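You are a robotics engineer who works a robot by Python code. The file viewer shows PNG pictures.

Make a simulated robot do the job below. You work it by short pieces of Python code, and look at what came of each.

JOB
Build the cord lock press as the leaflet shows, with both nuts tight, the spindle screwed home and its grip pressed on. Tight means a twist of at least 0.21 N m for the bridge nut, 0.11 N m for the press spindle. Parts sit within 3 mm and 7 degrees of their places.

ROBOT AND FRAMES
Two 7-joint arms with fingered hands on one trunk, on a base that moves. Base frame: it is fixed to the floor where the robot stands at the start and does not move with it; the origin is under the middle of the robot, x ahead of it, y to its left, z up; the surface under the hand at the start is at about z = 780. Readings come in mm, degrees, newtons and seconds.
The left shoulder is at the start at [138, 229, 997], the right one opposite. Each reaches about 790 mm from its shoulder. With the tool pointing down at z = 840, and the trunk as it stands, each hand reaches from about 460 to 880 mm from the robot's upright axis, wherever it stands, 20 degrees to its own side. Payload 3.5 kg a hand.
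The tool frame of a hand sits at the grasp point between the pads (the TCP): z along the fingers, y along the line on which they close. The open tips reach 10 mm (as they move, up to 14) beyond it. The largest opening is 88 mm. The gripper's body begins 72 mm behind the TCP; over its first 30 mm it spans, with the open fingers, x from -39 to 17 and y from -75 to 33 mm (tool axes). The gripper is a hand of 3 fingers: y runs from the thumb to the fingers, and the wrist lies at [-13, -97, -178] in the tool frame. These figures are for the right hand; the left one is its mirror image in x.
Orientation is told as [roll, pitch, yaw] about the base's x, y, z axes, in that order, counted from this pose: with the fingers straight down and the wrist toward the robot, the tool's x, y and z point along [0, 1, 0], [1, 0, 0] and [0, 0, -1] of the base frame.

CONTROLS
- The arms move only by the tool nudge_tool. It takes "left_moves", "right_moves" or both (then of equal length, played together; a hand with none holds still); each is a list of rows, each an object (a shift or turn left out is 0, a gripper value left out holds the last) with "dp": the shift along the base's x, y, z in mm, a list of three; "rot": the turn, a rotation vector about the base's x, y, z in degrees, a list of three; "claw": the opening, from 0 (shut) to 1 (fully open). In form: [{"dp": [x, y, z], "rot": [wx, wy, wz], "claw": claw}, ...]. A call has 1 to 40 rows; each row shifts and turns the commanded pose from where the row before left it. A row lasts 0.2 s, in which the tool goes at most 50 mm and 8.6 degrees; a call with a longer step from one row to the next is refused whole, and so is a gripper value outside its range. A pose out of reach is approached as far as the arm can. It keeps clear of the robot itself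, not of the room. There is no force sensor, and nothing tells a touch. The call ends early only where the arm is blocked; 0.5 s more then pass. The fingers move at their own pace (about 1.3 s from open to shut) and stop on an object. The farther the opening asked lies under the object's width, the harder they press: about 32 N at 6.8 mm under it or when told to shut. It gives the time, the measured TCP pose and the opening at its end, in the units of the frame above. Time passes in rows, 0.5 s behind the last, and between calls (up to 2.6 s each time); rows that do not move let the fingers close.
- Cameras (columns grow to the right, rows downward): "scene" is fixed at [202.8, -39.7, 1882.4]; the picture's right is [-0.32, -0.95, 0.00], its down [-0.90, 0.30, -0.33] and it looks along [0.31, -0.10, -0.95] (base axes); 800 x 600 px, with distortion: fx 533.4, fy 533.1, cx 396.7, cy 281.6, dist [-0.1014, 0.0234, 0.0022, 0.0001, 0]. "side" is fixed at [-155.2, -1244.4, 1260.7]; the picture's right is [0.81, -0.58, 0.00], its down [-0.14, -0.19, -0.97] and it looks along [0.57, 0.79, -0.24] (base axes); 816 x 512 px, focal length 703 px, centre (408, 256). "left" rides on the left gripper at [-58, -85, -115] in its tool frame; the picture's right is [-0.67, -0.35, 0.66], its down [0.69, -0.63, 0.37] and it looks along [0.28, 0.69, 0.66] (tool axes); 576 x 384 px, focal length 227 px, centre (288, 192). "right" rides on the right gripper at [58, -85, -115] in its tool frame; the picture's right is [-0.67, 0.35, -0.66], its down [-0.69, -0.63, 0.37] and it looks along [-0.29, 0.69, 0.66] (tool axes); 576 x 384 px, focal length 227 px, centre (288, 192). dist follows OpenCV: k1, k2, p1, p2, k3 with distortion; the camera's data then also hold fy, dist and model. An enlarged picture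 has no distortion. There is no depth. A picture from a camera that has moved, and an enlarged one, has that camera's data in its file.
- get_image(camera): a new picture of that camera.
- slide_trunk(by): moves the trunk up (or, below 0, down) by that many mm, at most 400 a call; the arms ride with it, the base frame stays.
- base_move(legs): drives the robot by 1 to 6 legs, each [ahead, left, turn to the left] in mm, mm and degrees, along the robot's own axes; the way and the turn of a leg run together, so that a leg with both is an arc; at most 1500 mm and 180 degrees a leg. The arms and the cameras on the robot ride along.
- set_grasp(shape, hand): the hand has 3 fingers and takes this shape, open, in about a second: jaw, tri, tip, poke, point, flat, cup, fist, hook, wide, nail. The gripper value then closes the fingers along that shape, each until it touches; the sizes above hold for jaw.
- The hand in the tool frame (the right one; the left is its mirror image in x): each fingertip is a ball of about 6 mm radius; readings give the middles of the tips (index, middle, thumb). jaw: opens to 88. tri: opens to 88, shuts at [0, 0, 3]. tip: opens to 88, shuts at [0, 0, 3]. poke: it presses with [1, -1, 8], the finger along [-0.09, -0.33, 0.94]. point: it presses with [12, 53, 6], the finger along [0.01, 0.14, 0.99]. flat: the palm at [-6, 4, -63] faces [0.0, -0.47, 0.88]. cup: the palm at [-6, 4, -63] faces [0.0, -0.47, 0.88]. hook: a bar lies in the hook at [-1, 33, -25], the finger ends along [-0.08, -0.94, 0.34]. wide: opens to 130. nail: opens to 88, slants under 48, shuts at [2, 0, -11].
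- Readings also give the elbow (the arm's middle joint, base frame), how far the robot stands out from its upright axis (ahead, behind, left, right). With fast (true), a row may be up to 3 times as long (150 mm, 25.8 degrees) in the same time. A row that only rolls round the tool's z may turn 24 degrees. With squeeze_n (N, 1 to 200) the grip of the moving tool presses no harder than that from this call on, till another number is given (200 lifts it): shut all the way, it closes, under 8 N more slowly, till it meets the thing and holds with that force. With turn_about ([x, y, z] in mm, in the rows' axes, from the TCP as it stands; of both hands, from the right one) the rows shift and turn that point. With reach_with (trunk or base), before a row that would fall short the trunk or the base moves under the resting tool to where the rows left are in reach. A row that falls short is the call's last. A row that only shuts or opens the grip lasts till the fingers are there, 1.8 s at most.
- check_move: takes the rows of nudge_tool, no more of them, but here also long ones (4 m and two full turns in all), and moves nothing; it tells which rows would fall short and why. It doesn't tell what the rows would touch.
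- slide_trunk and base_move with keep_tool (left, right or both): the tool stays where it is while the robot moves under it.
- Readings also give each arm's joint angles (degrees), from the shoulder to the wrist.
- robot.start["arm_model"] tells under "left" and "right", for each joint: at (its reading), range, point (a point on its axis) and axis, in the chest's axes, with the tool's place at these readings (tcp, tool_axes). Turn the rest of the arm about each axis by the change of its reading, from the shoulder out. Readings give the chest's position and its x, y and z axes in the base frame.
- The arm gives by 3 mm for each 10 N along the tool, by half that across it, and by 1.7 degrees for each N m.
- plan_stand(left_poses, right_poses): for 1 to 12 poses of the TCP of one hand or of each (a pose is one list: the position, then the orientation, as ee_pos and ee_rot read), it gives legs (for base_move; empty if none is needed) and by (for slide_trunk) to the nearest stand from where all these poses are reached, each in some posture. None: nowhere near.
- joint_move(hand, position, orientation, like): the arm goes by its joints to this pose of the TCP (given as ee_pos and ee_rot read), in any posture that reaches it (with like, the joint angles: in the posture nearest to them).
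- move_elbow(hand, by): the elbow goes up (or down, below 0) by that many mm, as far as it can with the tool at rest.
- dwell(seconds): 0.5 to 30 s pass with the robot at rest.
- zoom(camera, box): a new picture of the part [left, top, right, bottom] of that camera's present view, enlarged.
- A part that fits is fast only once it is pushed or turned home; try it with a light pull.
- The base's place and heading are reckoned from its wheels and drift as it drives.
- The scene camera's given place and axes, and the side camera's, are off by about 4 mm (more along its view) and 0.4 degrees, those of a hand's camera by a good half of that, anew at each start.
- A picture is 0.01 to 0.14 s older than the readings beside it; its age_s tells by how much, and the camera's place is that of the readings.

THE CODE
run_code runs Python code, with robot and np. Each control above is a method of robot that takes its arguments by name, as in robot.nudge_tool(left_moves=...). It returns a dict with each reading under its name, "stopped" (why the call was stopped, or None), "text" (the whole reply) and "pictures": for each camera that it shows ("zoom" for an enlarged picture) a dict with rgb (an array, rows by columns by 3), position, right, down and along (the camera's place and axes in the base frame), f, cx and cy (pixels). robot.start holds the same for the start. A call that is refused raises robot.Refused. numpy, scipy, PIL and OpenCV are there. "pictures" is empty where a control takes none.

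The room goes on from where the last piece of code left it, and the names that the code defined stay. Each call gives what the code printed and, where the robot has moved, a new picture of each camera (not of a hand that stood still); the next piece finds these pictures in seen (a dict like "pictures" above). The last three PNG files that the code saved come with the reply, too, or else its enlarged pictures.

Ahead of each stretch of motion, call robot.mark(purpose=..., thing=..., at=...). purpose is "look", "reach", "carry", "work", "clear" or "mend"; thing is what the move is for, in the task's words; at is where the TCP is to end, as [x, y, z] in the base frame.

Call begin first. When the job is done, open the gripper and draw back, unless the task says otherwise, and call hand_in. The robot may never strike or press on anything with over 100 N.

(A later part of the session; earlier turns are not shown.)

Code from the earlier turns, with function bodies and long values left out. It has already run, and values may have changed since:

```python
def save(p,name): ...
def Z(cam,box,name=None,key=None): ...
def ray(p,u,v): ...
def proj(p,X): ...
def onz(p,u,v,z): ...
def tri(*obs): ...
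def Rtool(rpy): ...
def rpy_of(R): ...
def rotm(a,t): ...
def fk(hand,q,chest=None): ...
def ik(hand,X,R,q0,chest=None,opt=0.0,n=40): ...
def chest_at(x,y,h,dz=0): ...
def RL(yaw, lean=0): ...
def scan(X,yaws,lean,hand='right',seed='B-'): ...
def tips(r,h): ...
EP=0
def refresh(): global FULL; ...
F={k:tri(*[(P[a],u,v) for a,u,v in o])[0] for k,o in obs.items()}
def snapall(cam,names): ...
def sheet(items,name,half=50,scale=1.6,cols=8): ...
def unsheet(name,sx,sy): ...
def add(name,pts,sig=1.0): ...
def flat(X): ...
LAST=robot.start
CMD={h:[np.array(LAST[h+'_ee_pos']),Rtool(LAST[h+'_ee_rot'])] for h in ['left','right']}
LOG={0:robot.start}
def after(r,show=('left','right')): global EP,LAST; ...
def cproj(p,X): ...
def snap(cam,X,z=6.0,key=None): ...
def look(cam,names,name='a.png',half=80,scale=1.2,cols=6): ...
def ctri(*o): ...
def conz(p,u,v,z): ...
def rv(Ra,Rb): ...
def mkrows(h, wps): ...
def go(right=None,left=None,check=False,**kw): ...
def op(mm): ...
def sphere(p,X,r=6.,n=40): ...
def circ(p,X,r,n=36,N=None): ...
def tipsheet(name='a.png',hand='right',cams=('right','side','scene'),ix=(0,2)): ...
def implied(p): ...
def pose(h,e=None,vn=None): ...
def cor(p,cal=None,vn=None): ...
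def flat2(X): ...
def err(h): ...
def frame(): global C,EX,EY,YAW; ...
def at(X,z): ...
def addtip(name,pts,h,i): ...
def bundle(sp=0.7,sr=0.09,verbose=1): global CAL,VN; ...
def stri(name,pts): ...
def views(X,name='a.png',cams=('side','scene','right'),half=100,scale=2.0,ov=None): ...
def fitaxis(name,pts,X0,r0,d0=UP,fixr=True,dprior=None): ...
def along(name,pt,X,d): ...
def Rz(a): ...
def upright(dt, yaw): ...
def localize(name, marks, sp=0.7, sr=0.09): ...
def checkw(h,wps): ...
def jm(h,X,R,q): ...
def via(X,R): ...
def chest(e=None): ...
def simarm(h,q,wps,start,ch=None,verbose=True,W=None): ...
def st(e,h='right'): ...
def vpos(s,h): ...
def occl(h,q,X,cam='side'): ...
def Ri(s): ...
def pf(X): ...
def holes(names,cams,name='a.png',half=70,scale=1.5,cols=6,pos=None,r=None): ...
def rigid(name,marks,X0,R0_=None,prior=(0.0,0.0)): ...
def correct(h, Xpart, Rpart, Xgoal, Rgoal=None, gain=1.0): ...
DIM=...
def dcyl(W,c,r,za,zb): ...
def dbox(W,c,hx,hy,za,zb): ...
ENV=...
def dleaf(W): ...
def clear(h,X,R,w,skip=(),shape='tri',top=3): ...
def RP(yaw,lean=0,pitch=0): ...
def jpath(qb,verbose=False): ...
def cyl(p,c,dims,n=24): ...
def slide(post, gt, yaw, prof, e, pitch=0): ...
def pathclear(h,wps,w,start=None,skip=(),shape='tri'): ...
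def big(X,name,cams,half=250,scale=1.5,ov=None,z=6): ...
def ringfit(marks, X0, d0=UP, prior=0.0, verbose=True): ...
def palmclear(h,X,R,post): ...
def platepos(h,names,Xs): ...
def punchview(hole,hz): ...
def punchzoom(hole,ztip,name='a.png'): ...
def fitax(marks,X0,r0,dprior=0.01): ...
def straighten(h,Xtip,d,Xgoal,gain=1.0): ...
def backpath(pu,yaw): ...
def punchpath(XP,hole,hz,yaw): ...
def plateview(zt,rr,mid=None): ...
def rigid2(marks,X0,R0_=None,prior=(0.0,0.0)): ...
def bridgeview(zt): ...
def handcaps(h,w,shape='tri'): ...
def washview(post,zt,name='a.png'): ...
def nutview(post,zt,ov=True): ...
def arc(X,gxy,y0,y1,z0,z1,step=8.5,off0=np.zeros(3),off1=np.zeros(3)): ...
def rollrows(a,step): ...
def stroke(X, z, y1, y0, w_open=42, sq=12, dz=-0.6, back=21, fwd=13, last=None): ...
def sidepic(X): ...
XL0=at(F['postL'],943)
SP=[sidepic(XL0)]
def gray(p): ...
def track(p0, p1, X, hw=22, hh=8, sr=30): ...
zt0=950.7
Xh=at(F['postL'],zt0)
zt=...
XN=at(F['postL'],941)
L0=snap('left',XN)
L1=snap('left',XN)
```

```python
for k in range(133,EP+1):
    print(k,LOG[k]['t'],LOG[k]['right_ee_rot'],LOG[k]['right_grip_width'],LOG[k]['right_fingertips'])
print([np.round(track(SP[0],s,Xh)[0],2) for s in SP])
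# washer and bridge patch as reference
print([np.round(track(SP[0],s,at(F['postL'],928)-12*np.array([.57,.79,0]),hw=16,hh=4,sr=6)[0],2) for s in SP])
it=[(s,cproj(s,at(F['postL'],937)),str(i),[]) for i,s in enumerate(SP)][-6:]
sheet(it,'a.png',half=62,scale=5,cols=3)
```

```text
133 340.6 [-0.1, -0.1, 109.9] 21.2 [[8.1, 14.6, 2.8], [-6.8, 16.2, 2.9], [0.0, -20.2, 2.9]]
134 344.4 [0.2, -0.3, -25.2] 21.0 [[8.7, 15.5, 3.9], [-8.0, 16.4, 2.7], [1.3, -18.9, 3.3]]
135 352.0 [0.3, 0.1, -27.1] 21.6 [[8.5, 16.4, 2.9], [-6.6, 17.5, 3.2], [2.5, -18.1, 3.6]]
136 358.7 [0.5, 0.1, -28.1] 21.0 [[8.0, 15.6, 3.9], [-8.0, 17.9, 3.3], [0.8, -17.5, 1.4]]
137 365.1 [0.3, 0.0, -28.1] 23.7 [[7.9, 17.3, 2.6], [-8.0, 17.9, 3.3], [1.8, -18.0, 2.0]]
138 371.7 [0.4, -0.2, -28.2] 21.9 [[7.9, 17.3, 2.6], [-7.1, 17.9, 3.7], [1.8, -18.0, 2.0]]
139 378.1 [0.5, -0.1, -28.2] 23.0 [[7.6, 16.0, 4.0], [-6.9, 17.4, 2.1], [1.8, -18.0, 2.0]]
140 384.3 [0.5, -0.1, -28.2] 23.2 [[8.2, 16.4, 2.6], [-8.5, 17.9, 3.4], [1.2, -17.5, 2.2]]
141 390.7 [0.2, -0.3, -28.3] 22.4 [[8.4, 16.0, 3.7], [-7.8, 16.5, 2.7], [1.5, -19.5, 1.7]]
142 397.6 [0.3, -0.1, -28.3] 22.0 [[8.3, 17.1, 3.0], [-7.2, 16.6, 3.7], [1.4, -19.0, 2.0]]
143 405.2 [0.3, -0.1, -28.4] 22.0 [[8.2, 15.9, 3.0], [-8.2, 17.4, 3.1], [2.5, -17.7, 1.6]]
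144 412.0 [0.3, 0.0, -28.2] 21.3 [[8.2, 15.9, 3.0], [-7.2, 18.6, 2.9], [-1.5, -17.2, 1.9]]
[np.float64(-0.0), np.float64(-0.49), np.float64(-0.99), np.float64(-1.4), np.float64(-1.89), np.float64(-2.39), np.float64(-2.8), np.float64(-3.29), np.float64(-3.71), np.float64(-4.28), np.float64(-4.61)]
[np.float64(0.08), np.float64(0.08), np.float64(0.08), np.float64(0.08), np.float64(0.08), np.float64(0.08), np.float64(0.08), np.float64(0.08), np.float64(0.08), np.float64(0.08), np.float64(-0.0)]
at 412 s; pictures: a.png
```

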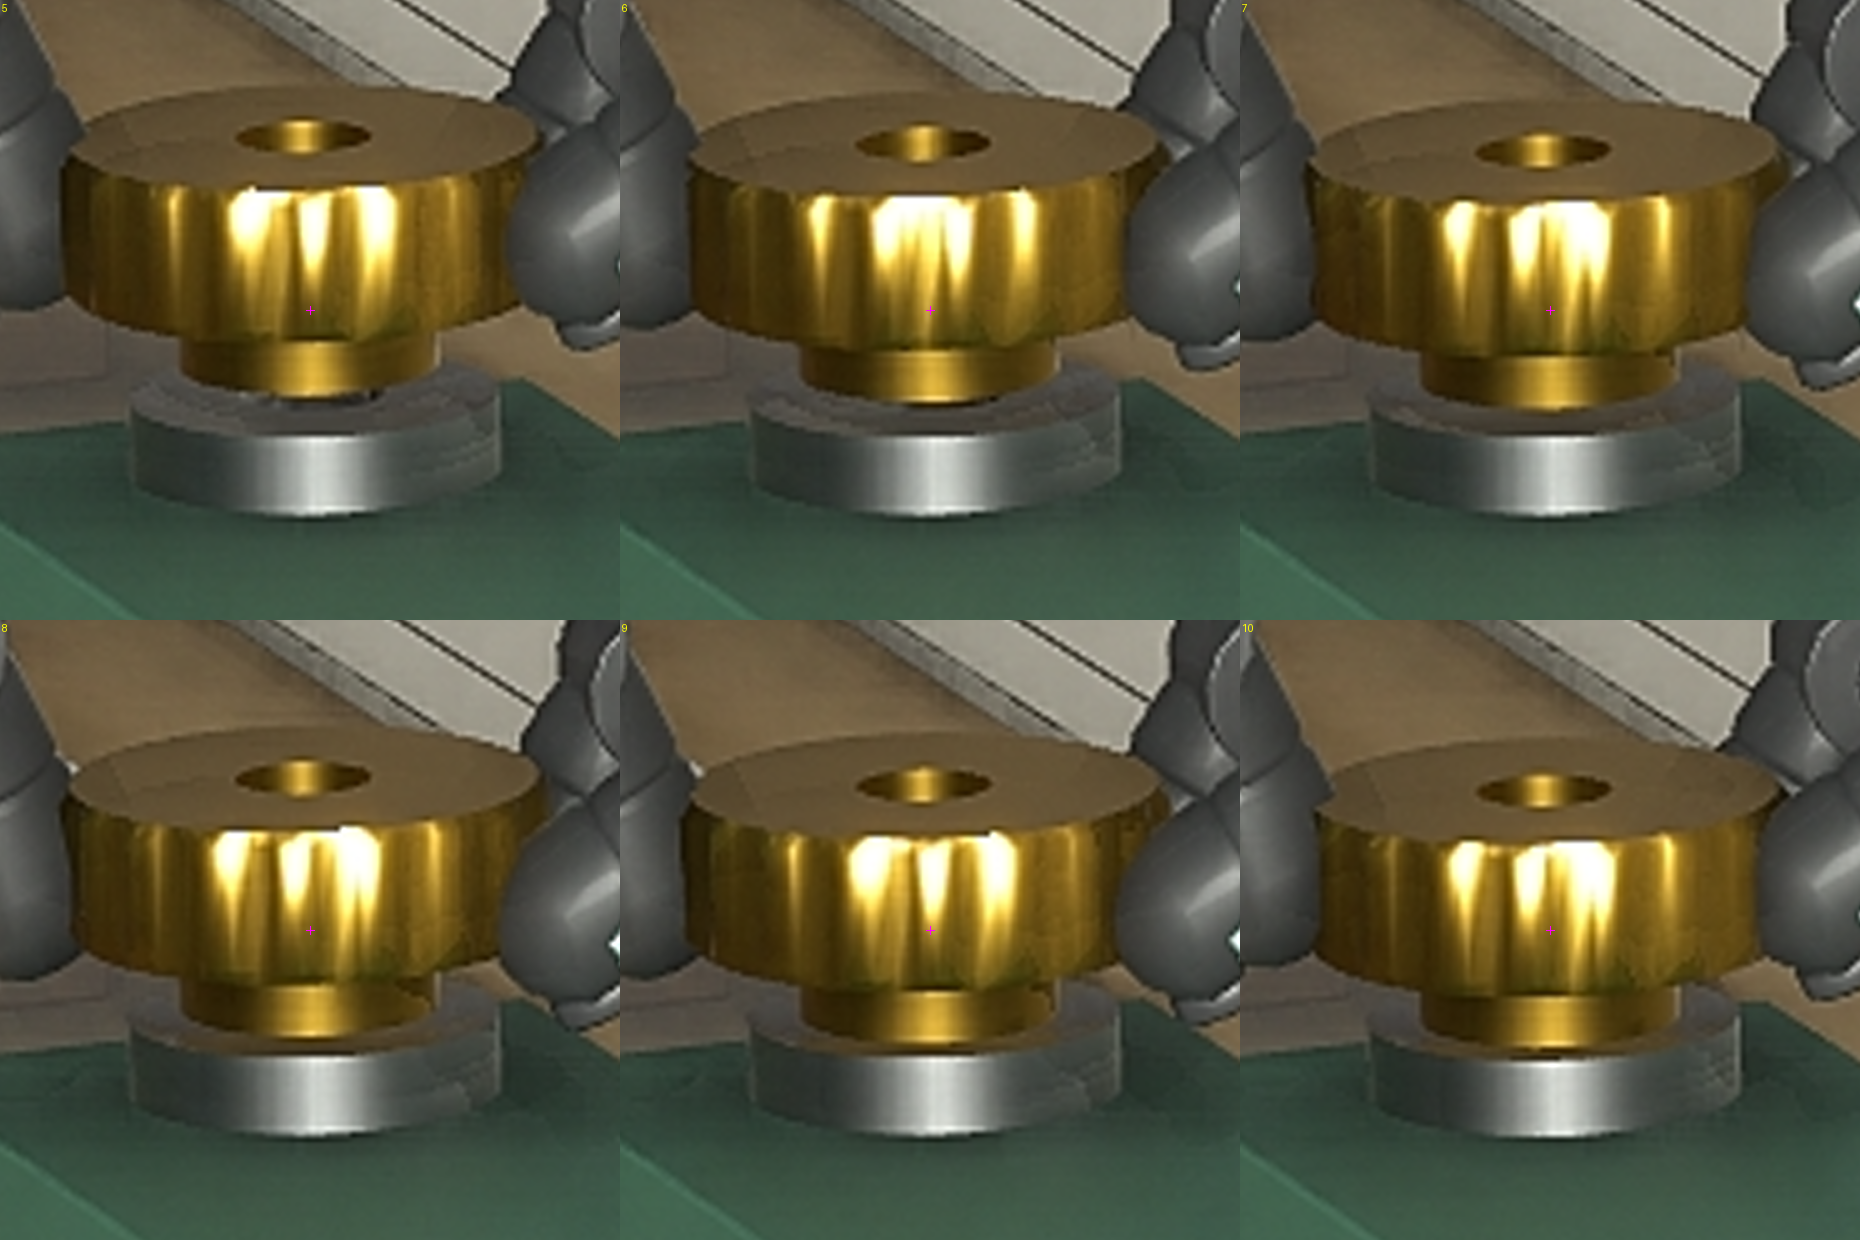

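```python
L0=snap('left',XN)
robot.mark(purpose='work',thing='bridge nut',at=[493.9,-87.0,943.3])
r=stroke(F['postL'],z=943.3,y1=-28,y0=22,w_open=42,sq=20,dz=-0.1,back=22,fwd=10)
SP.append(sidepic(XL0));L1=snap('left',XN)
print([np.round(track(SP[0],s,Xh),2) for s in SP[-4:]])
it=[(s,cproj(s,at(F['postL'],937)),str(i),[]) for i,s in enumerate(SP)][-3:]
sheet(it,'a.png',half=62,scale=5,cols=3)
sheet([(L0,cproj(L0,XN),'before',[]),(L1,cproj(L1,XN),'after',[])],'b.png',half=130,scale=2.4,cols=2)
```

```text
EP 145 t 417.2 stopped None
right [492.3 -89.4 943. ] [  0.3   0.1 -28.1] err [-1.59 -2.44 -0.2 ] [ 0.31 -0.05 -0.1 ] w 22.1 
   tips [[8.1, 17.7, 2.9], [-8.6, 15.6, 2.5], [-1.5, -17.2, 1.9]] q [141.6, 58.0, -86.5, 122.3, 132.2, -122.9, 161.4]
[array([-3.71,  0.97]), array([-4.28,  0.98]), array([-4.61,  0.98]), array([-4.61,  0.98])]
at 417 s; pictures: scene, right, side, a.png, b.png
```

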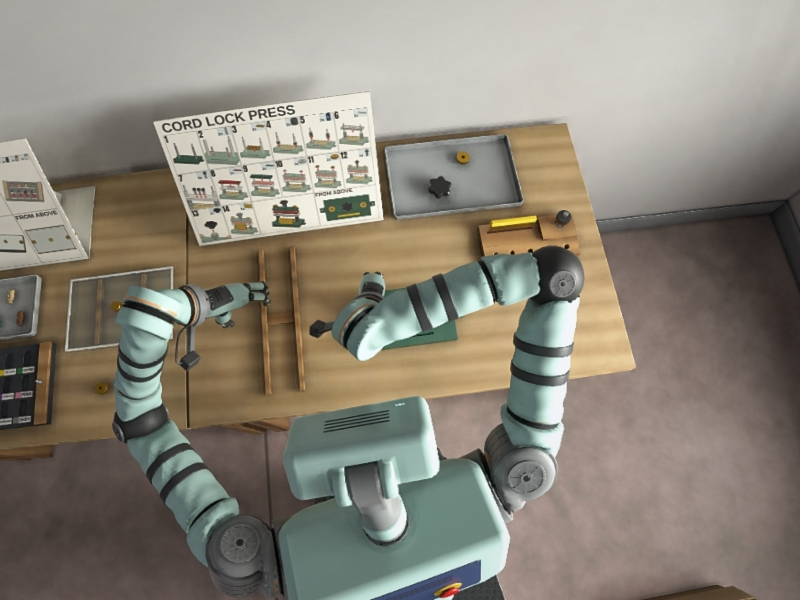

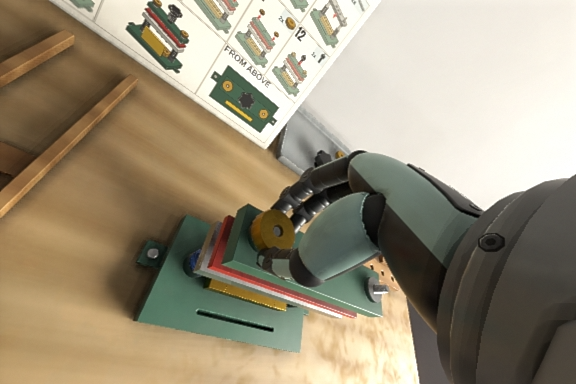

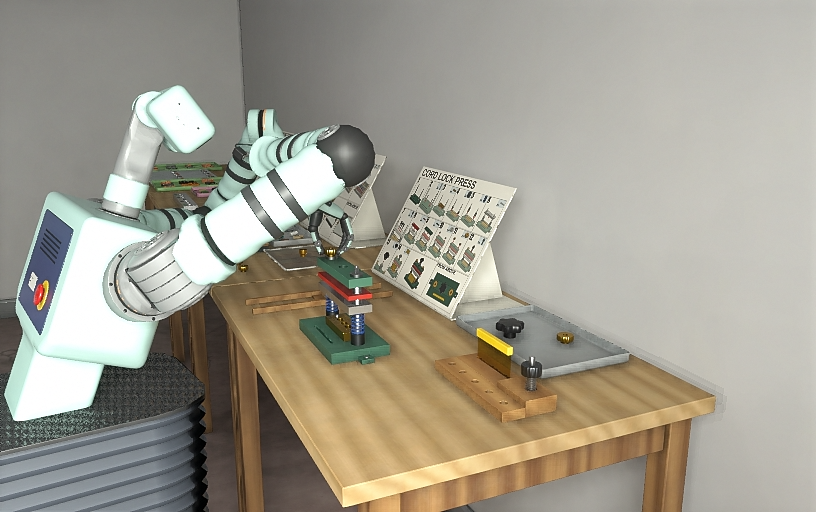

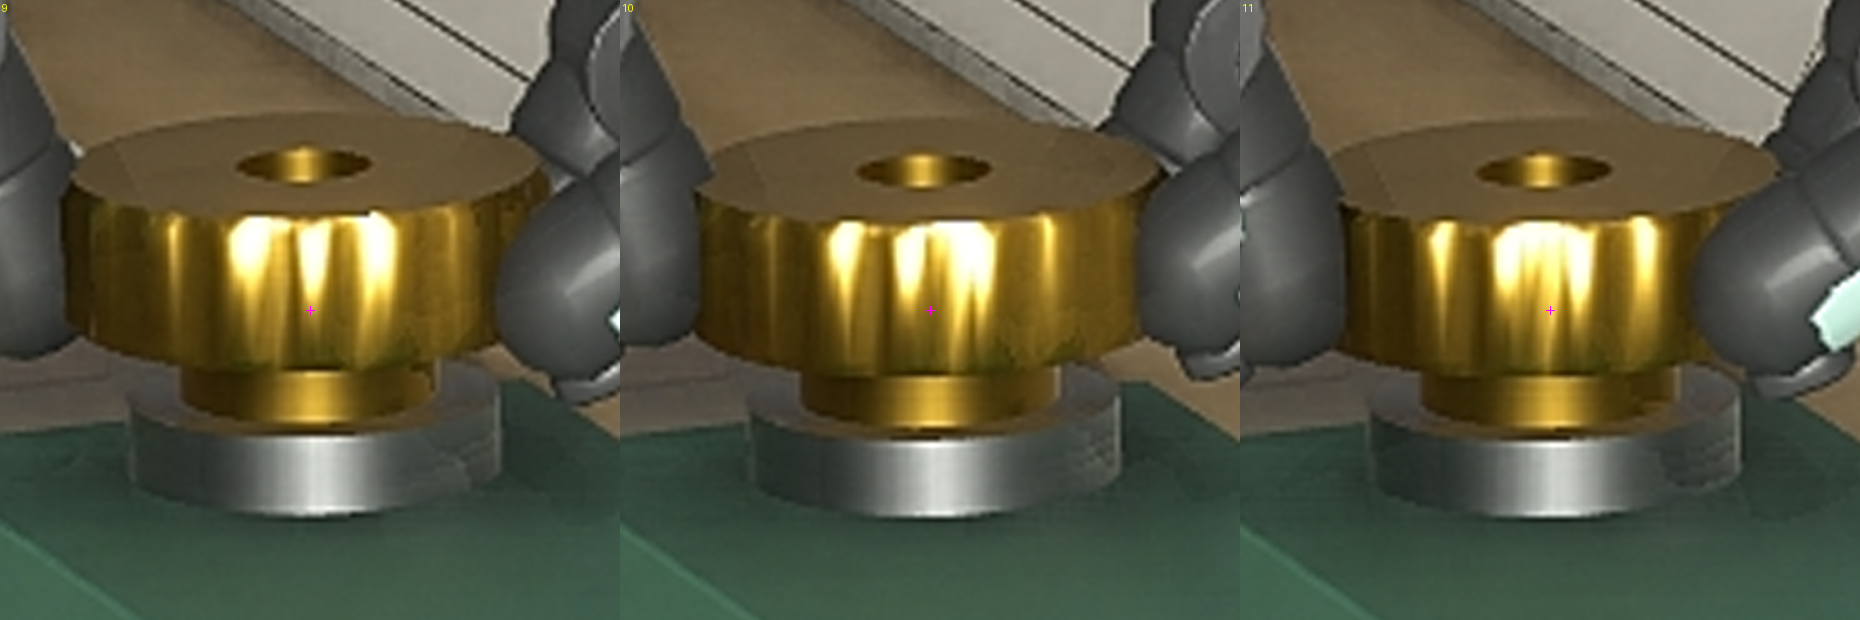

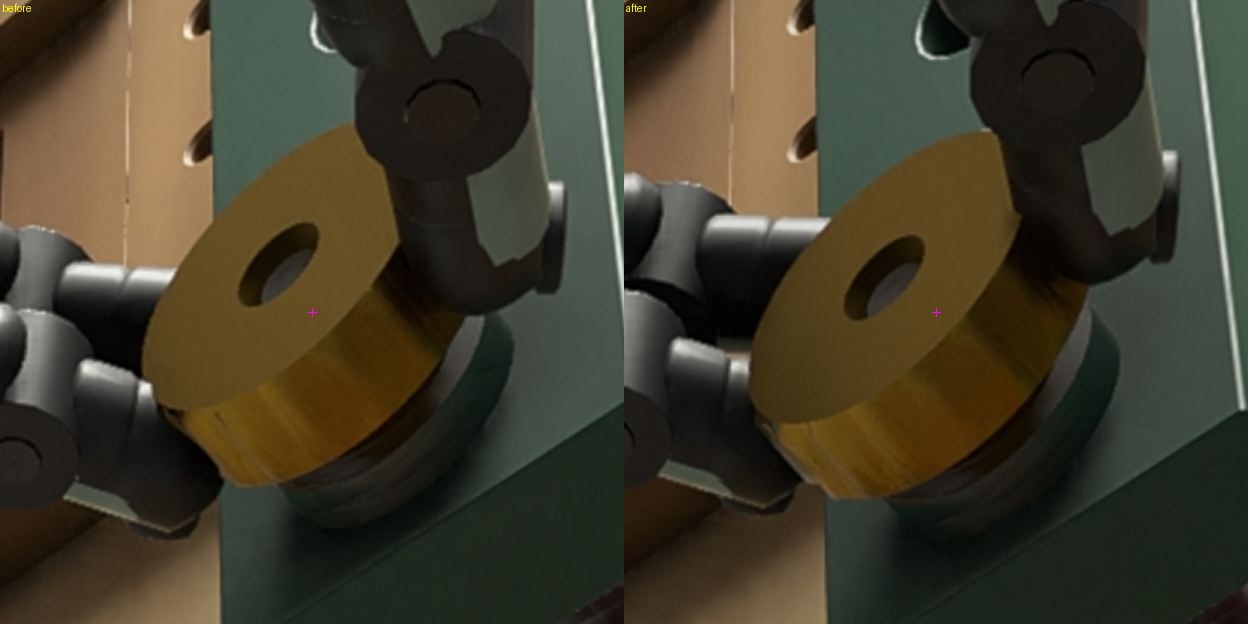

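```python
print(LAST['text'])
for k in range(138,EP+1):
    L=LOG[k];print(k,{a:L[a] for a in L if 'chest' in a or 'base' in a or 'trunk' in a}, L['left_ee_pos'],L['right_ee_pos'])
```

```text
t: 417.2
left_ee_pos: [531.5, 126.2, 987.2]
left_ee_rot: [0.0, -3.0, -71.8]
left_grip_width: 56.6
left_shape: tri
left_fingertips: [[-6.3, 34.9, 3.2], [8.0, 35.8, 4.0], [-0.7, -36.0, 1.5]]
left_joint angles: [87.2, 46.8, -8.5, 104.2, 140.5, -133.6, 46.1]
left_elbow: [415.1, 368.5, 927.9]
right_ee_pos: [492.3, -89.4, 943.0]
right_ee_rot: [0.3, 0.1, -28.1]
right_grip_width: 22.1
right_shape: tri
right_fingertips: [[8.1, 17.7, 2.9], [-8.6, 15.6, 2.5], [-1.5, -17.2, 1.9]]
right_joint angles: [141.6, 58.0, -86.5, 122.3, 132.2, -122.9, 161.4]
right_elbow: [373.1, -338.4, 1153.9]
right joints allow a turn about the tool's z of: [40.0, -150.0]
trunk travel left (down, up): [-74.0, 380.0]
robot x, y, heading: [1.6, 0.4, -0.0]
stands out: [565.0, 244.0, 443.0, 400.0]
chest position: [86.3, 0.0, 975.3]
chest axes: [[0.9265, -0.0003, -0.3762], [0.0004, 1.0, 0.0001], [0.3762, -0.0002, 0.9265]]
138 {'trunk travel left (down, up)': [-74.0, 380.0], 'chest position': [88.3, 0.8, 977.1], 'chest axes': [[0.9264, -0.0005, -0.3765], [0.0, 1.0, -0.0011], [0.3765, 0.001, 0.9264]]} [529.9, 127.6, 986.6] [493.4, -86.6, 946.2]
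139 {'trunk travel left (down, up)': [-74.0, 380.0], 'chest position': [88.7, 0.8, 974.9], 'chest axes': [[0.9254, -0.0007, -0.3791], [0.0001, 1.0, -0.0016], [0.3791, 0.0014, 0.9254]]} [529.9, 128.0, 986.7] [494.3, -85.1, 946.7]
140 {'trunk travel left (down, up)': [-74.0, 380.0], 'chest position': [88.2, 1.3, 977.0], 'chest axes': [[0.927, -0.0007, -0.3751], [0.0001, 1.0, -0.0017], [0.3751, 0.0015, 0.927]]} [530.0, 128.1, 986.5] [493.9, -84.2, 944.1]
141 {'trunk travel left (down, up)': [-74.0, 380.0], 'chest position': [88.2, 1.9, 975.5], 'chest axes': [[0.9261, -0.0007, -0.3774], [0.0001, 1.0, -0.0015], [0.3774, 0.0013, 0.9261]]} [529.9, 128.0, 986.7] [493.9, -86.5, 943.0]
142 {'trunk travel left (down, up)': [-74.0, 380.0], 'chest position': [90.6, 1.7, 972.8], 'chest axes': [[0.924, -0.0006, -0.3823], [0.0, 1.0, -0.0015], [0.3823, 0.0014, 0.924]]} [530.0, 128.1, 986.6] [495.8, -86.0, 942.0]
143 {'trunk travel left (down, up)': [-74.0, 380.0], 'chest position': [87.4, 1.6, 979.7], 'chest axes': [[0.9281, -0.0006, -0.3723], [0.0, 1.0, -0.0014], [0.3723, 0.0013, 0.9281]]} [529.9, 127.9, 986.6] [495.6, -85.8, 941.9]
144 {'trunk travel left (down, up)': [-74.0, 380.0], 'chest position': [88.9, 3.6, 975.9], 'chest axes': [[0.9256, -0.001, -0.3784], [-0.0001, 1.0, -0.0028], [0.3784, 0.0026, 0.9256]]} [531.1, 127.9, 985.8] [495.4, -84.0, 942.8]
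145 {'trunk travel left (down, up)': [-74.0, 380.0], 'chest position': [86.3, 0.0, 975.3], 'chest axes': [[0.9265, -0.0003, -0.3762], [0.0004, 1.0, 0.0001], [0.3762, -0.0002, 0.9265]]} [531.5, 126.2, 987.2] [492.3, -89.4, 943.0]
at 417 s; pictures: none, as the robot has not moved
```

```python
p,R=CMD['right']
w=[(p,RL(-50),None,50,5.6)]
print(go(right=w,check=True))
print(simarm('right',np.array(LAST['right_joint angles']),[(p,R)]+[(p,RL(-50))],st(EP,'right')) if False else '')
print([ (j['range']) for j in robot.start['arm_model']['right']['joints']] if 'joints' in robot.start['arm_model']['right'] else robot.start['arm_model']['right'].keys())
print({k:v for k,v in ENV.items()} if isinstance(ENV,dict) else ENV)
```

```text
4 rows: every row is in reach
True

dict_keys(['at', 'range', 'point', 'axis', 'slides', 'tcp', 'tool_axes'])
{'table': <function <lambda> at 0x7f351d80ea20>, 'base': <function <lambda> at 0x7f351d80d9e0>, 'nest': <function <lambda> at 0x7f351d80db20>, 'trayF': <function <lambda> at 0x7f351d80e660>, 'trayB': <function <lambda> at 0x7f351d80f060>, 'trayL': <function <lambda> at 0x7f351d80dda0>, 'trayR': <function <lambda> at 0x7f351d80dc60>, 'floor': <function <lambda> at 0x7f351d80d580>, 'guard': <function <lambda> at 0x7f351d80dd00>, 'rack': <function <lambda> at 0x7f351d80d3a0>, 'knob': <function <lambda> at 0x7f351d80c4a0>, 'spin': <function <lambda> at 0x7f351d80fec0>, 'postL': <function <lambda> at 0x7f351d7c8220>, 'postR': <function <lambda> at 0x7f351d80d940>, 'nutA': <function <lambda> at 0x7f351d6c07c0>, 'leaf': <function dleaf at 0x7f351d6c0b80>, 'wall': <function <lambda> at 0x7f351d7b8680>, 'slvL': <function <lambda> at 0x7f351d7b99e0>, 'slvR': <function <lambda> at 0x7f351d7b9580>, 'sprL': <function <lambda> at 0x7f351d7ca520>, 'sprR':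 <function <lambda> at 0x7f351d80d260>, 'grey': <function <lambda> at 0x7f351d80c9a0>, 'p1': <function <lambda> at 0x7f351d80dee0>, 'p2': <function <lambda> at 0x7f351d6c1300>, 'p3': <function <lambda> at 0x7f351d7bb240>, 'red': <function <lambda> at 0x7f351d6c2e80>, 'bridge': <function <lambda> at 0x7f351d7cb420>, 'wR': <function <lambda> at 0x7f351d80e480>, 'wL': <function <lambda> at 0x7f351d6c0400>}
at 417 s; pictures: scene, side
```

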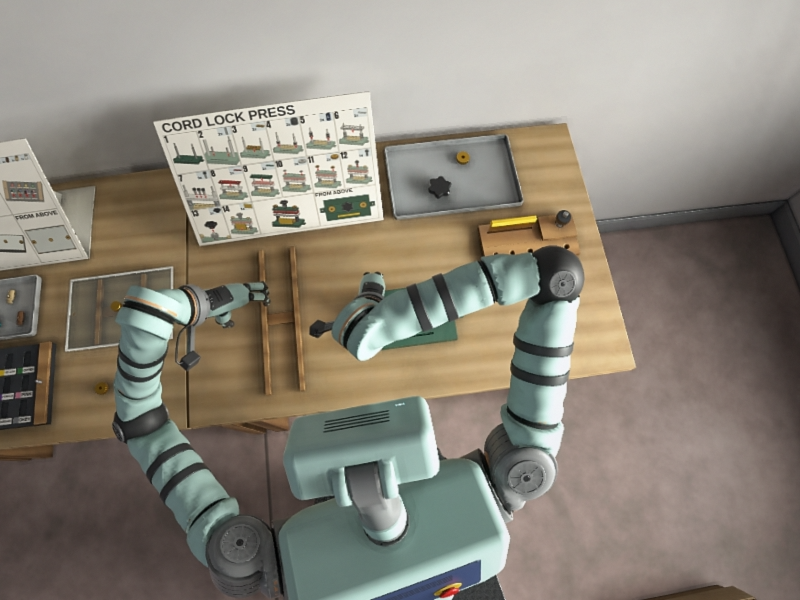

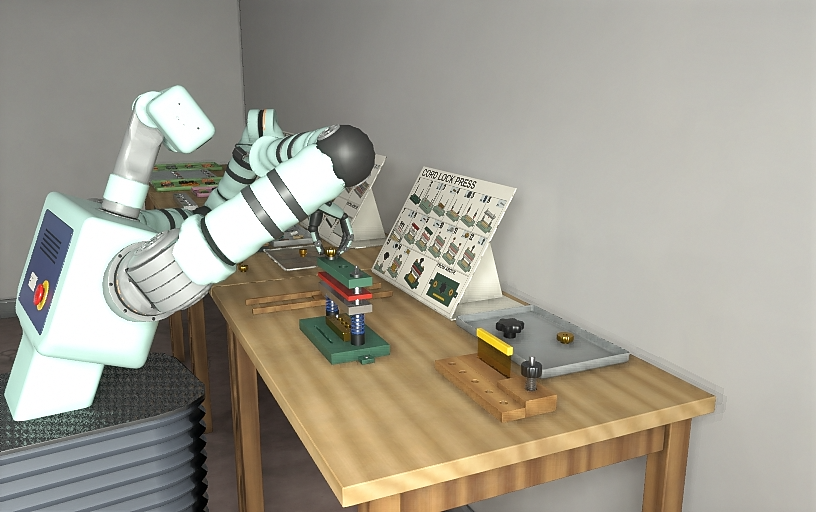

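```python
print(robot.start['arm_model']['right']['range'])
_=simarm('right',LAST['right_joint angles'],[(p,RL(-35)),(p,RL(-42)),(p,RL(-50))],st(EP,'right'))
print(np.array(pose('right')[0]) if False else '', 'left cam/hand dist', np.linalg.norm(np.array(LAST['left_ee_pos'])-p))
for y in (-28,-40,-50): print(y, p+RL(y)@[-13,-97,-178], p+RL(y)@[58,-85,-115])
print(CMD['left'][0]+CMD['left'][1]@[-58,-85,-115])
```

```text
[[-66.0, 170.0], [-23.0, 147.0], [-147.0, 147.0], [2.0, 144.0], [-164.0, 164.0], [-164.0, 164.0], [-172.0, 172.0]]
[494. -87. 943.] [ 145.   55.  -90.  119.  136. -124.  167.] e0 m5 [ 371. -323. 1164.] 1158
[494. -87. 943.] [ 149.   53.  -95.  117.  140. -123.  172.] e2 m0 [ 366. -309. 1177.] 1170
[494. -87. 943.] [ 156.   49. -105.  114.  143. -117.  172.] e5 m0 [ 350. -287. 1203.] 1190
 left cam/hand dist 220.87988548408555
-28 [ 402.143  -52.901 1121.2  ] [ 446.071    4.155 1058.2  ]
-40 [ 411.23   -34.569 1121.2  ] [ 466.06    12.107 1058.2  ]
-50 [ 421.583  -21.011 1121.2  ] [ 483.686   15.435 1058.2  ]
[ 446.748  193.53  1095.394]
at 417 s; pictures: none, as the robot has not moved
```

```python
robot.mark(purpose='work',thing='bridge nut',at=[493.9,-87.0,943.3])
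r=stroke(F['postL'],z=943.3,y1=-28,y0=12,w_open=40,sq=32,dz=-0.05,back=22,fwd=8)
SP.append(sidepic(XL0))
print([np.round(track(SP[0],s,Xh),2) for s in SP[-4:]],r['chest position'])
it=[(s,cproj(s,at(F['postL'],937)),str(i),[]) for i,s in enumerate(SP)][-3:]
sheet(it,'a.png',half=62,scale=5,cols=3)
```

```text
EP 146 t 422.2 stopped None
right [493.7 -87.9 943.1] [  0.2  -0.5 -27.9] err [-0.19 -0.94 -0.15] [-0.06 -0.54  0.1 ] w 18.0 
   tips [[10.1, 17.3, 3.2], [-9.8, 15.2, 2.4], [-9.4, -14.3, -0.2]] q [140.3, 57.5, -86.5, 122.5, 130.7, -122.6, 161.6]
[array([-4.28,  0.98]), array([-4.61,  0.98]), array([-4.61,  0.98]), array([-4.61,  0.99])] [85.3, 0.1, 979.8]
at 422 s; pictures: scene, right, side, a.png
```

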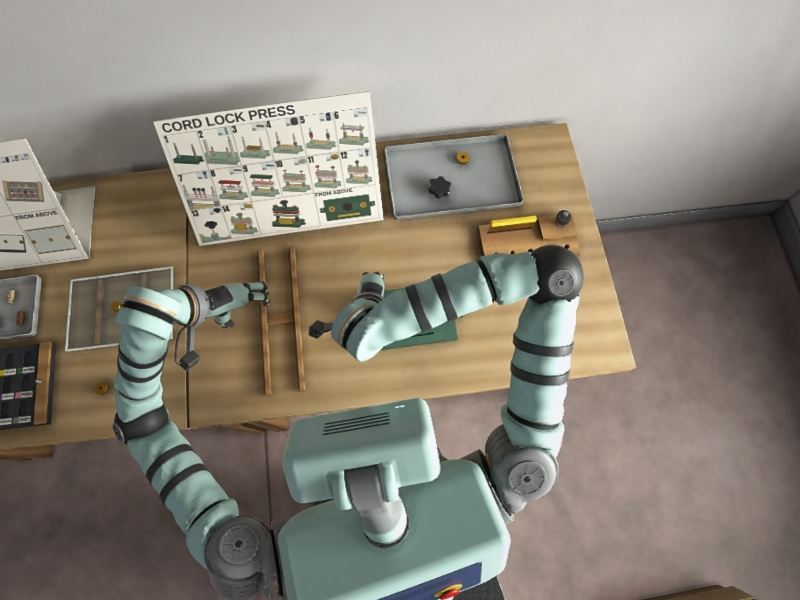

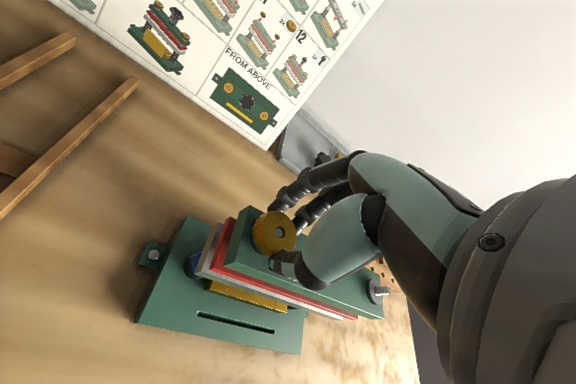

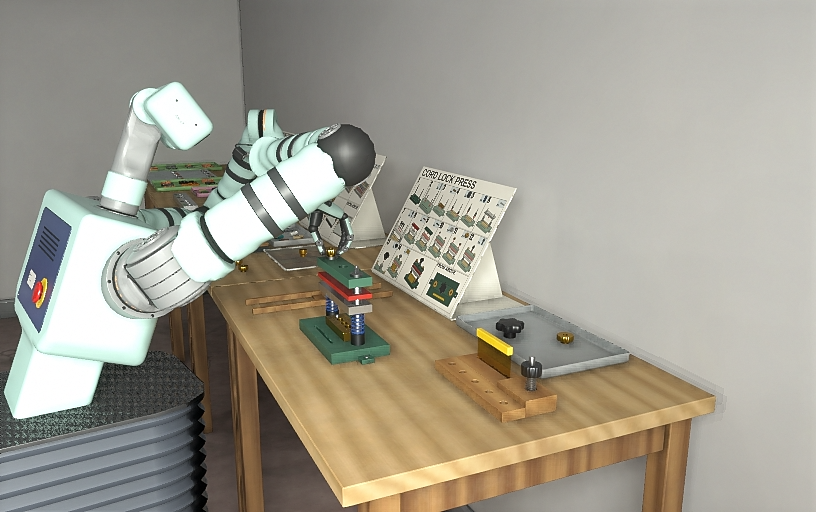

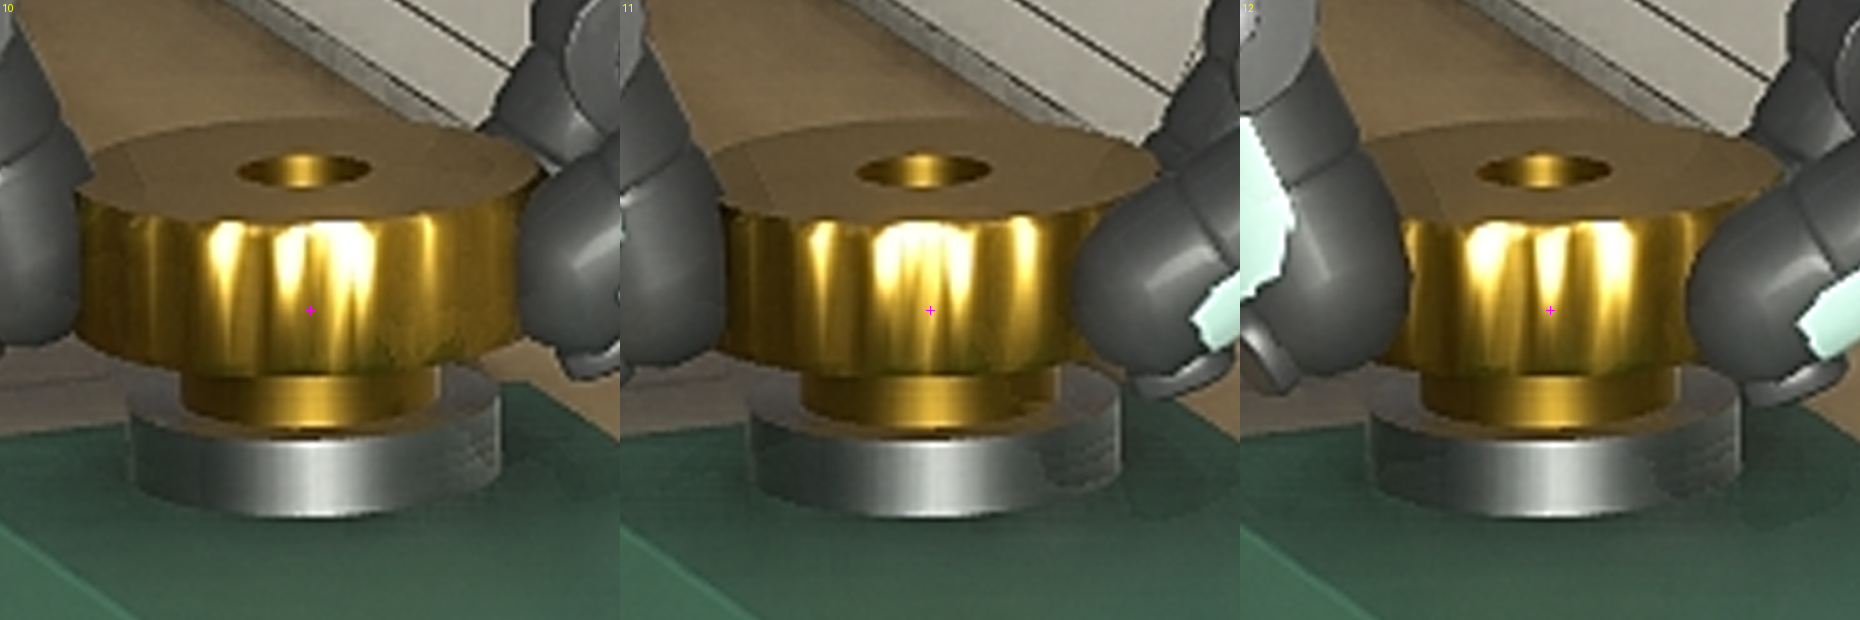

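```python
def dcyl2(c,r,z0,z1):
    c=np.array(c,float)
    def f(W):
        a=np.hypot(W[:,0]-c[0],W[:,1]-c[1])-r;b=np.maximum(z0-W[:,2],W[:,2]-z1)
        return np.where((a<0)&(b<0),np.maximum(a,b),np.hypot(np.maximum(a,0),np.maximum(b,0)))
    return f
ENV['nL']=dcyl2(F['postL'],15,931.6,946.2)
RA=RP(-22,0,-2);XA=F['nutA']
PA=at(XA,799.9)-RA@[0,-1.2,-2]
print(PA)
p,R=CMD['right']
wA=[(at(p,968),R,op(44),14),((560,-165,985),RL(-27),None,40),((745,-345,890),RP(-23,0,-1.5),None,48),(PA+[-8,8,45],RA,None,32),(PA+[0,0,24],RA,None,14)]
pathclear('right',wA,44)
_=simarm('right',LAST['right_joint angles'],wA+[(PA,RA)],st(EP,'right'))
pathclear('right',[(PA,RA)],44,start=(PA+[0,0,24],RA),skip=('nutA',))
checkw('right',wA+[(PA,RA)])
```

```text
[ 807.225 -410.585  797.943]
   [494. -87. 968.] (6.0, 'nL', np.float64(0.25))
   [ 560. -165.  985.] (13.9, 'nL', np.float64(0.12))
   [ 745. -345.  890.] (57.3, 'bridge', np.float64(0.02))
   [ 799. -403.  843.] (34.9, 'nutA', np.float64(1.0))
   [ 807. -411.  822.] (14.0, 'nutA', np.float64(1.0))
[494. -87. 968.] [ 143.   58.  -86.  119.  135. -124.  159.] e0 m13 [ 367. -336. 1166.] 1166
[ 560. -165.  985.] [ 133.   69.  -79.  112.  126. -124.  139.] e0 m32 [ 357. -395. 1127.] 1127
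[ 745. -345.  890.] [104.  68. -67.  71.  90. -88.  78.] e0 m66 [ 378. -420. 1022.] 1022
[ 799. -403.  843.] [101.  57. -65.  42.  87. -72.  54.] e0 m40 [ 408. -381.  994.] 994
[ 807. -411.  822.] [100.  54. -64.  35.  86. -68.  48.] e0 m33 [ 416. -367.  984.] 984
[ 807. -411.  798.] [ 98.  53. -65.  35.  85. -65.  48.] e0 m33 [ 415. -367.  972.] 972
   [ 807. -411.  798.] (2.2, 'floor', np.float64(1.0))
every row is in reach
at 422 s; pictures: scene, side
```

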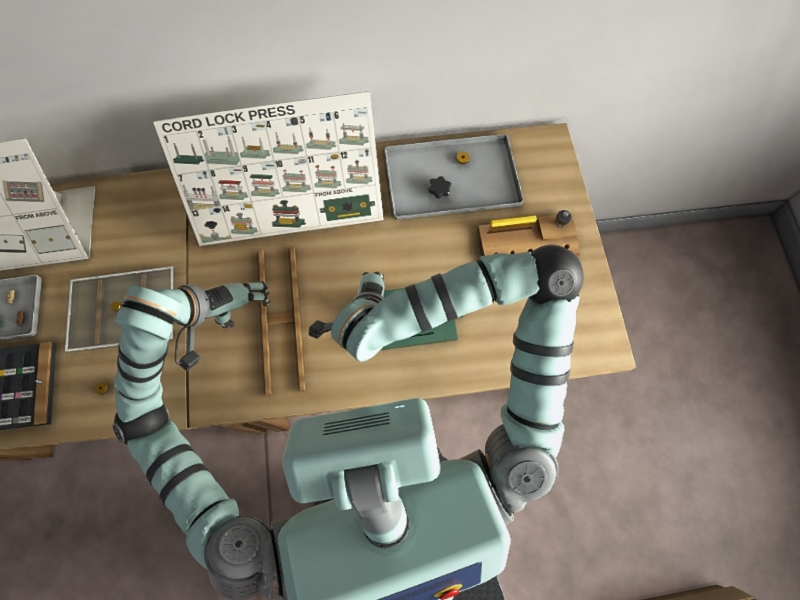

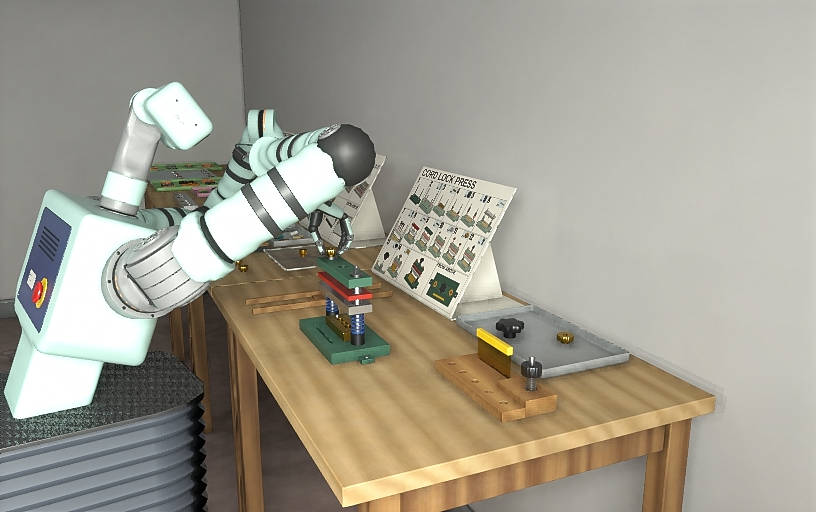

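```python
RA0=RL(-22);PA0=at(XA,799.9)-RA0@[0,-1.2,-2]
_=simarm('right',LAST['right_joint angles'],wA[:3]+[(PA0+[0,0,24],RA0),(PA0,RA0)],st(EP,'right'))
t=robot.check_move(right_moves=[{'dp':[float(a) for a in np.array(wA[1][0])-p]},{'dp':[float(a) for a in PA0+[0,0,30]-np.array(wA[1][0])],'rot':[0,0,6]},{'dp':[0,0,-30]}])['text'].split('\nright fing')[0];print(t)
if 'every row is in reach' in t: RA,PA=RA0,PA0
wA=[(at(p,968),R,op(44),14),((560,-165,985),RL(-27),None,40),((745,-345,890),RL(-23),None,48),(PA+[-8,8,45],RA,None,32),(PA+[0,0,24],RA,None,14)]
robot.mark(purpose='clear',thing='bridge nut',at=[493.9,-87.0,968])
r=robot.nudge_tool(right_moves=[{'claw':op(44)}]+mkrows('right',wA[:1])[0]);CMD['right']=[at(p,968),R];after(r,['right'])
robot.mark(purpose='reach',thing='bridge nut',at=[float(a) for a in PA])
r=go(right=wA[1:])
big(XA,'a.png',('right','side','scene'),half=120,scale=2.5,ov=lambda q:cyl(q,XA,DIM['nut']))
```

```text
[494. -87. 968.] [ 143.   58.  -86.  119.  135. -124.  159.] e0 m13 [ 367. -336. 1166.] 1166
[ 560. -165.  985.] [ 133.   69.  -79.  112.  126. -124.  139.] e0 m32 [ 357. -395. 1127.] 1127
[ 745. -345.  890.] [104.  68. -67.  71.  90. -88.  78.] e0 m66 [ 378. -420. 1022.] 1022
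[ 807. -411.  822.] [102.  51. -64.  28.  89. -70.  44.] e0 m26 [ 423. -352.  986.] 986
[ 807. -411.  798.] [ 99.  50. -64.  28.  88. -67.  44.] e0 m26 [ 422. -353.  974.] 974
every row is in reach
EP 147 t 424.4 stopped None
right [491.6 -87.2 968.3] [  0.    0.1 -28.2] err [-2.29 -0.24  0.3 ] [ 0.05  0.09 -0.2 ] w 44.0 
   tips [[8.5, 28.3, 4.0], [-7.5, 28.7, 2.8], [0.5, -29.1, 2.8]] q [143.2, 58.0, -85.3, 119.4, 135.9, -125.2, 160.0]
EP 148 t 427.6 stopped None
right [ 808.8 -411.6  822.4] [  0.2   0.2 -22.4] err [ 1.64 -1.04  0.5 ] [ 0.26  0.11 -0.4 ] w 43.5 
   tips [[8.5, 28.3, 4.0], [-7.5, 28.7, 2.8], [0.5, -29.1, 2.8]] q [102.2, 51.8, -61.7, 29.3, 87.2, -71.3, 45.1]
at 428 s; pictures: scene, right, side, a.png
```

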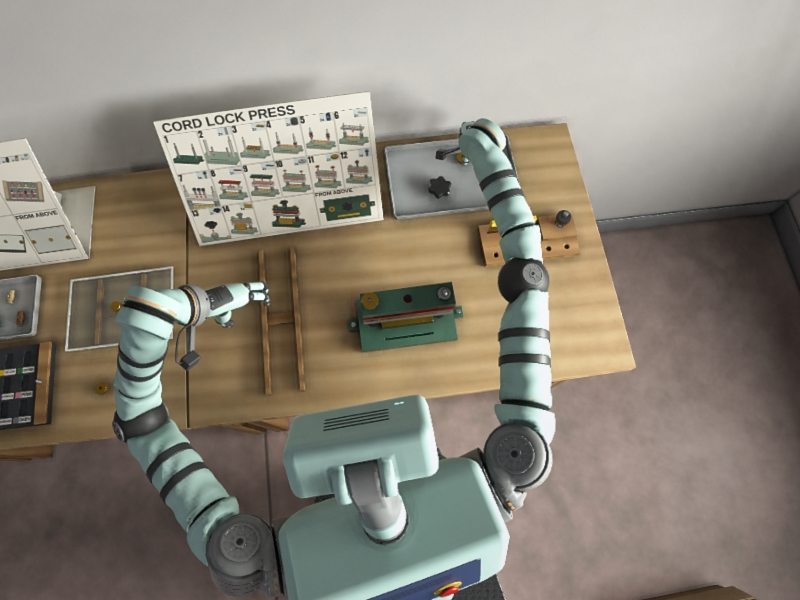

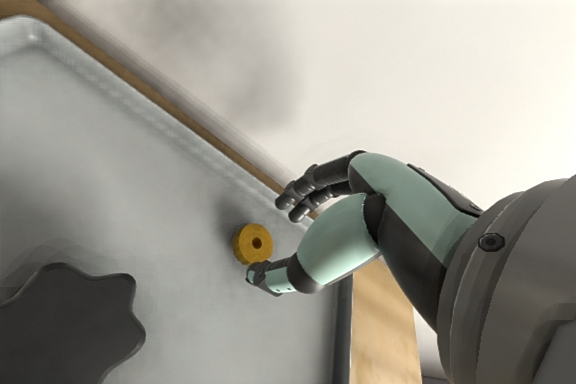

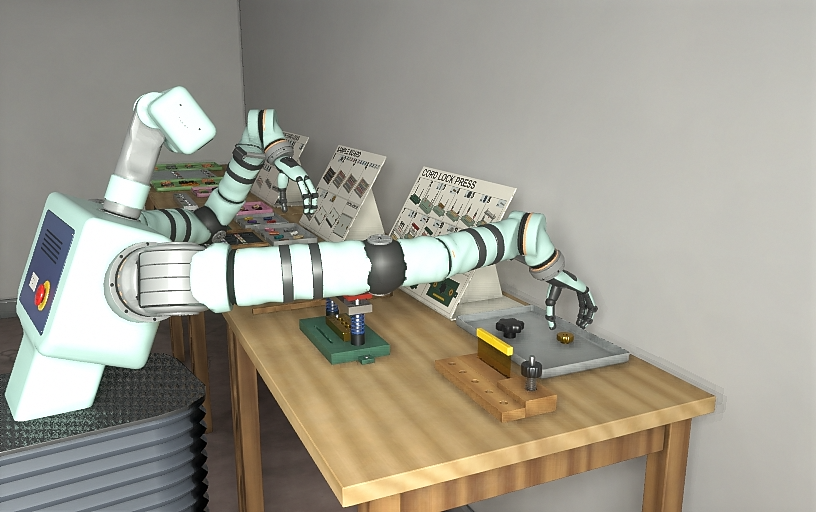

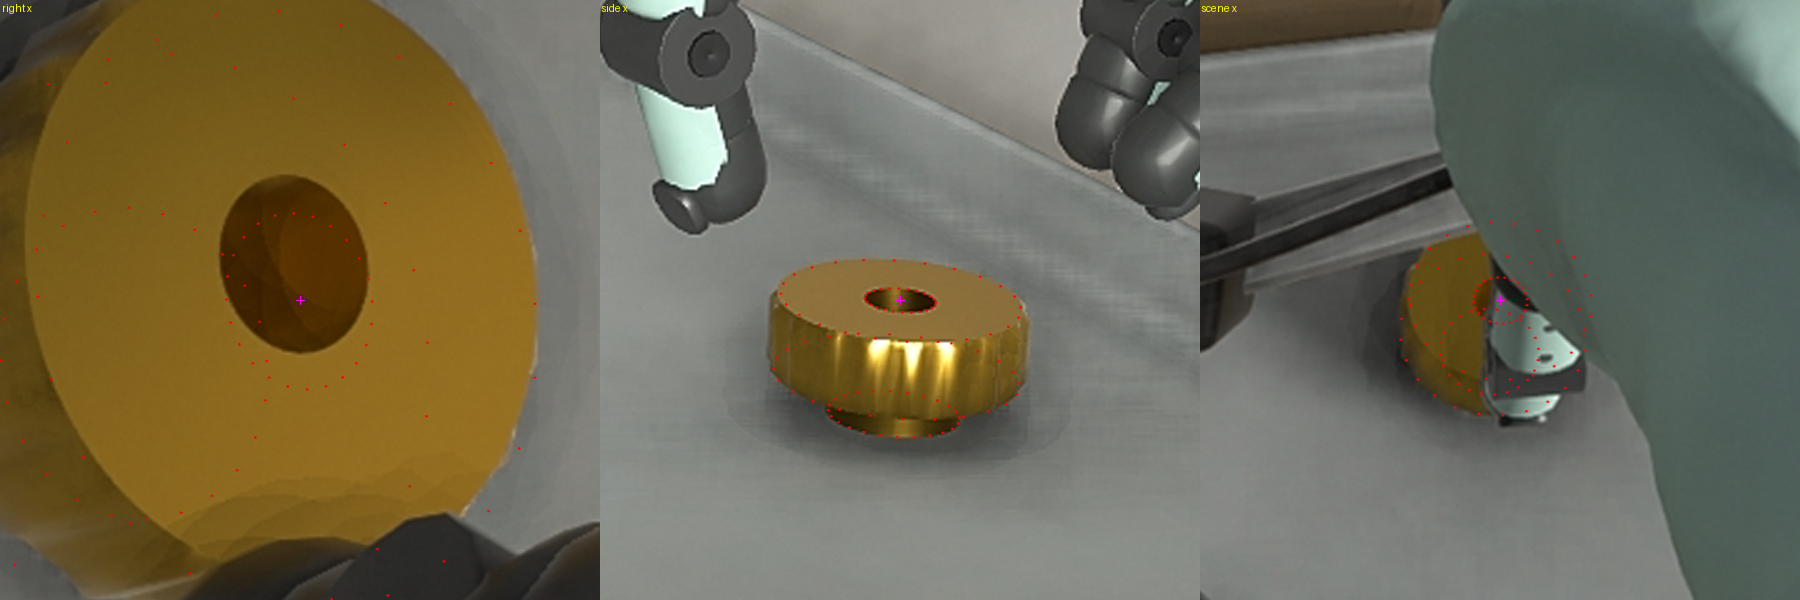

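```python
q_,u,v,_=unsheet('a.png',294,263)
Xm=conz(q_,u,v,799.9);pr,Rr=st(EP,'right')
print('nut by hand cam',Xm,'in tool',Rr.T@(Xm-pr),' with cmd pose ->',CMD['right'][0]+CMD['right'][1]@(Rr.T@(Xm-pr)))
Cc=np.array([480.2,-155.6,0]);XS=at(Cc-43.5*EX,800.8)
it=[]
for c,z in (('scene',6),('side',6)):
    q=snap(c,XS,z=z);it.append((q,cproj(q,XS),c,[]))
sheet(it,'b.png',half=200,scale=2.4,cols=2)
big(at(Cc,926.6),'c.png',('scene','side','left'),half=110,scale=2.6)
```

```text
nut by hand cam [ 807.739 -409.444  799.9  ] in tool [ 1.511 -1.725 22.512]  with cmd pose -> [ 806.128 -408.513  799.388]
at 428 s; pictures: b.png, c.png
```

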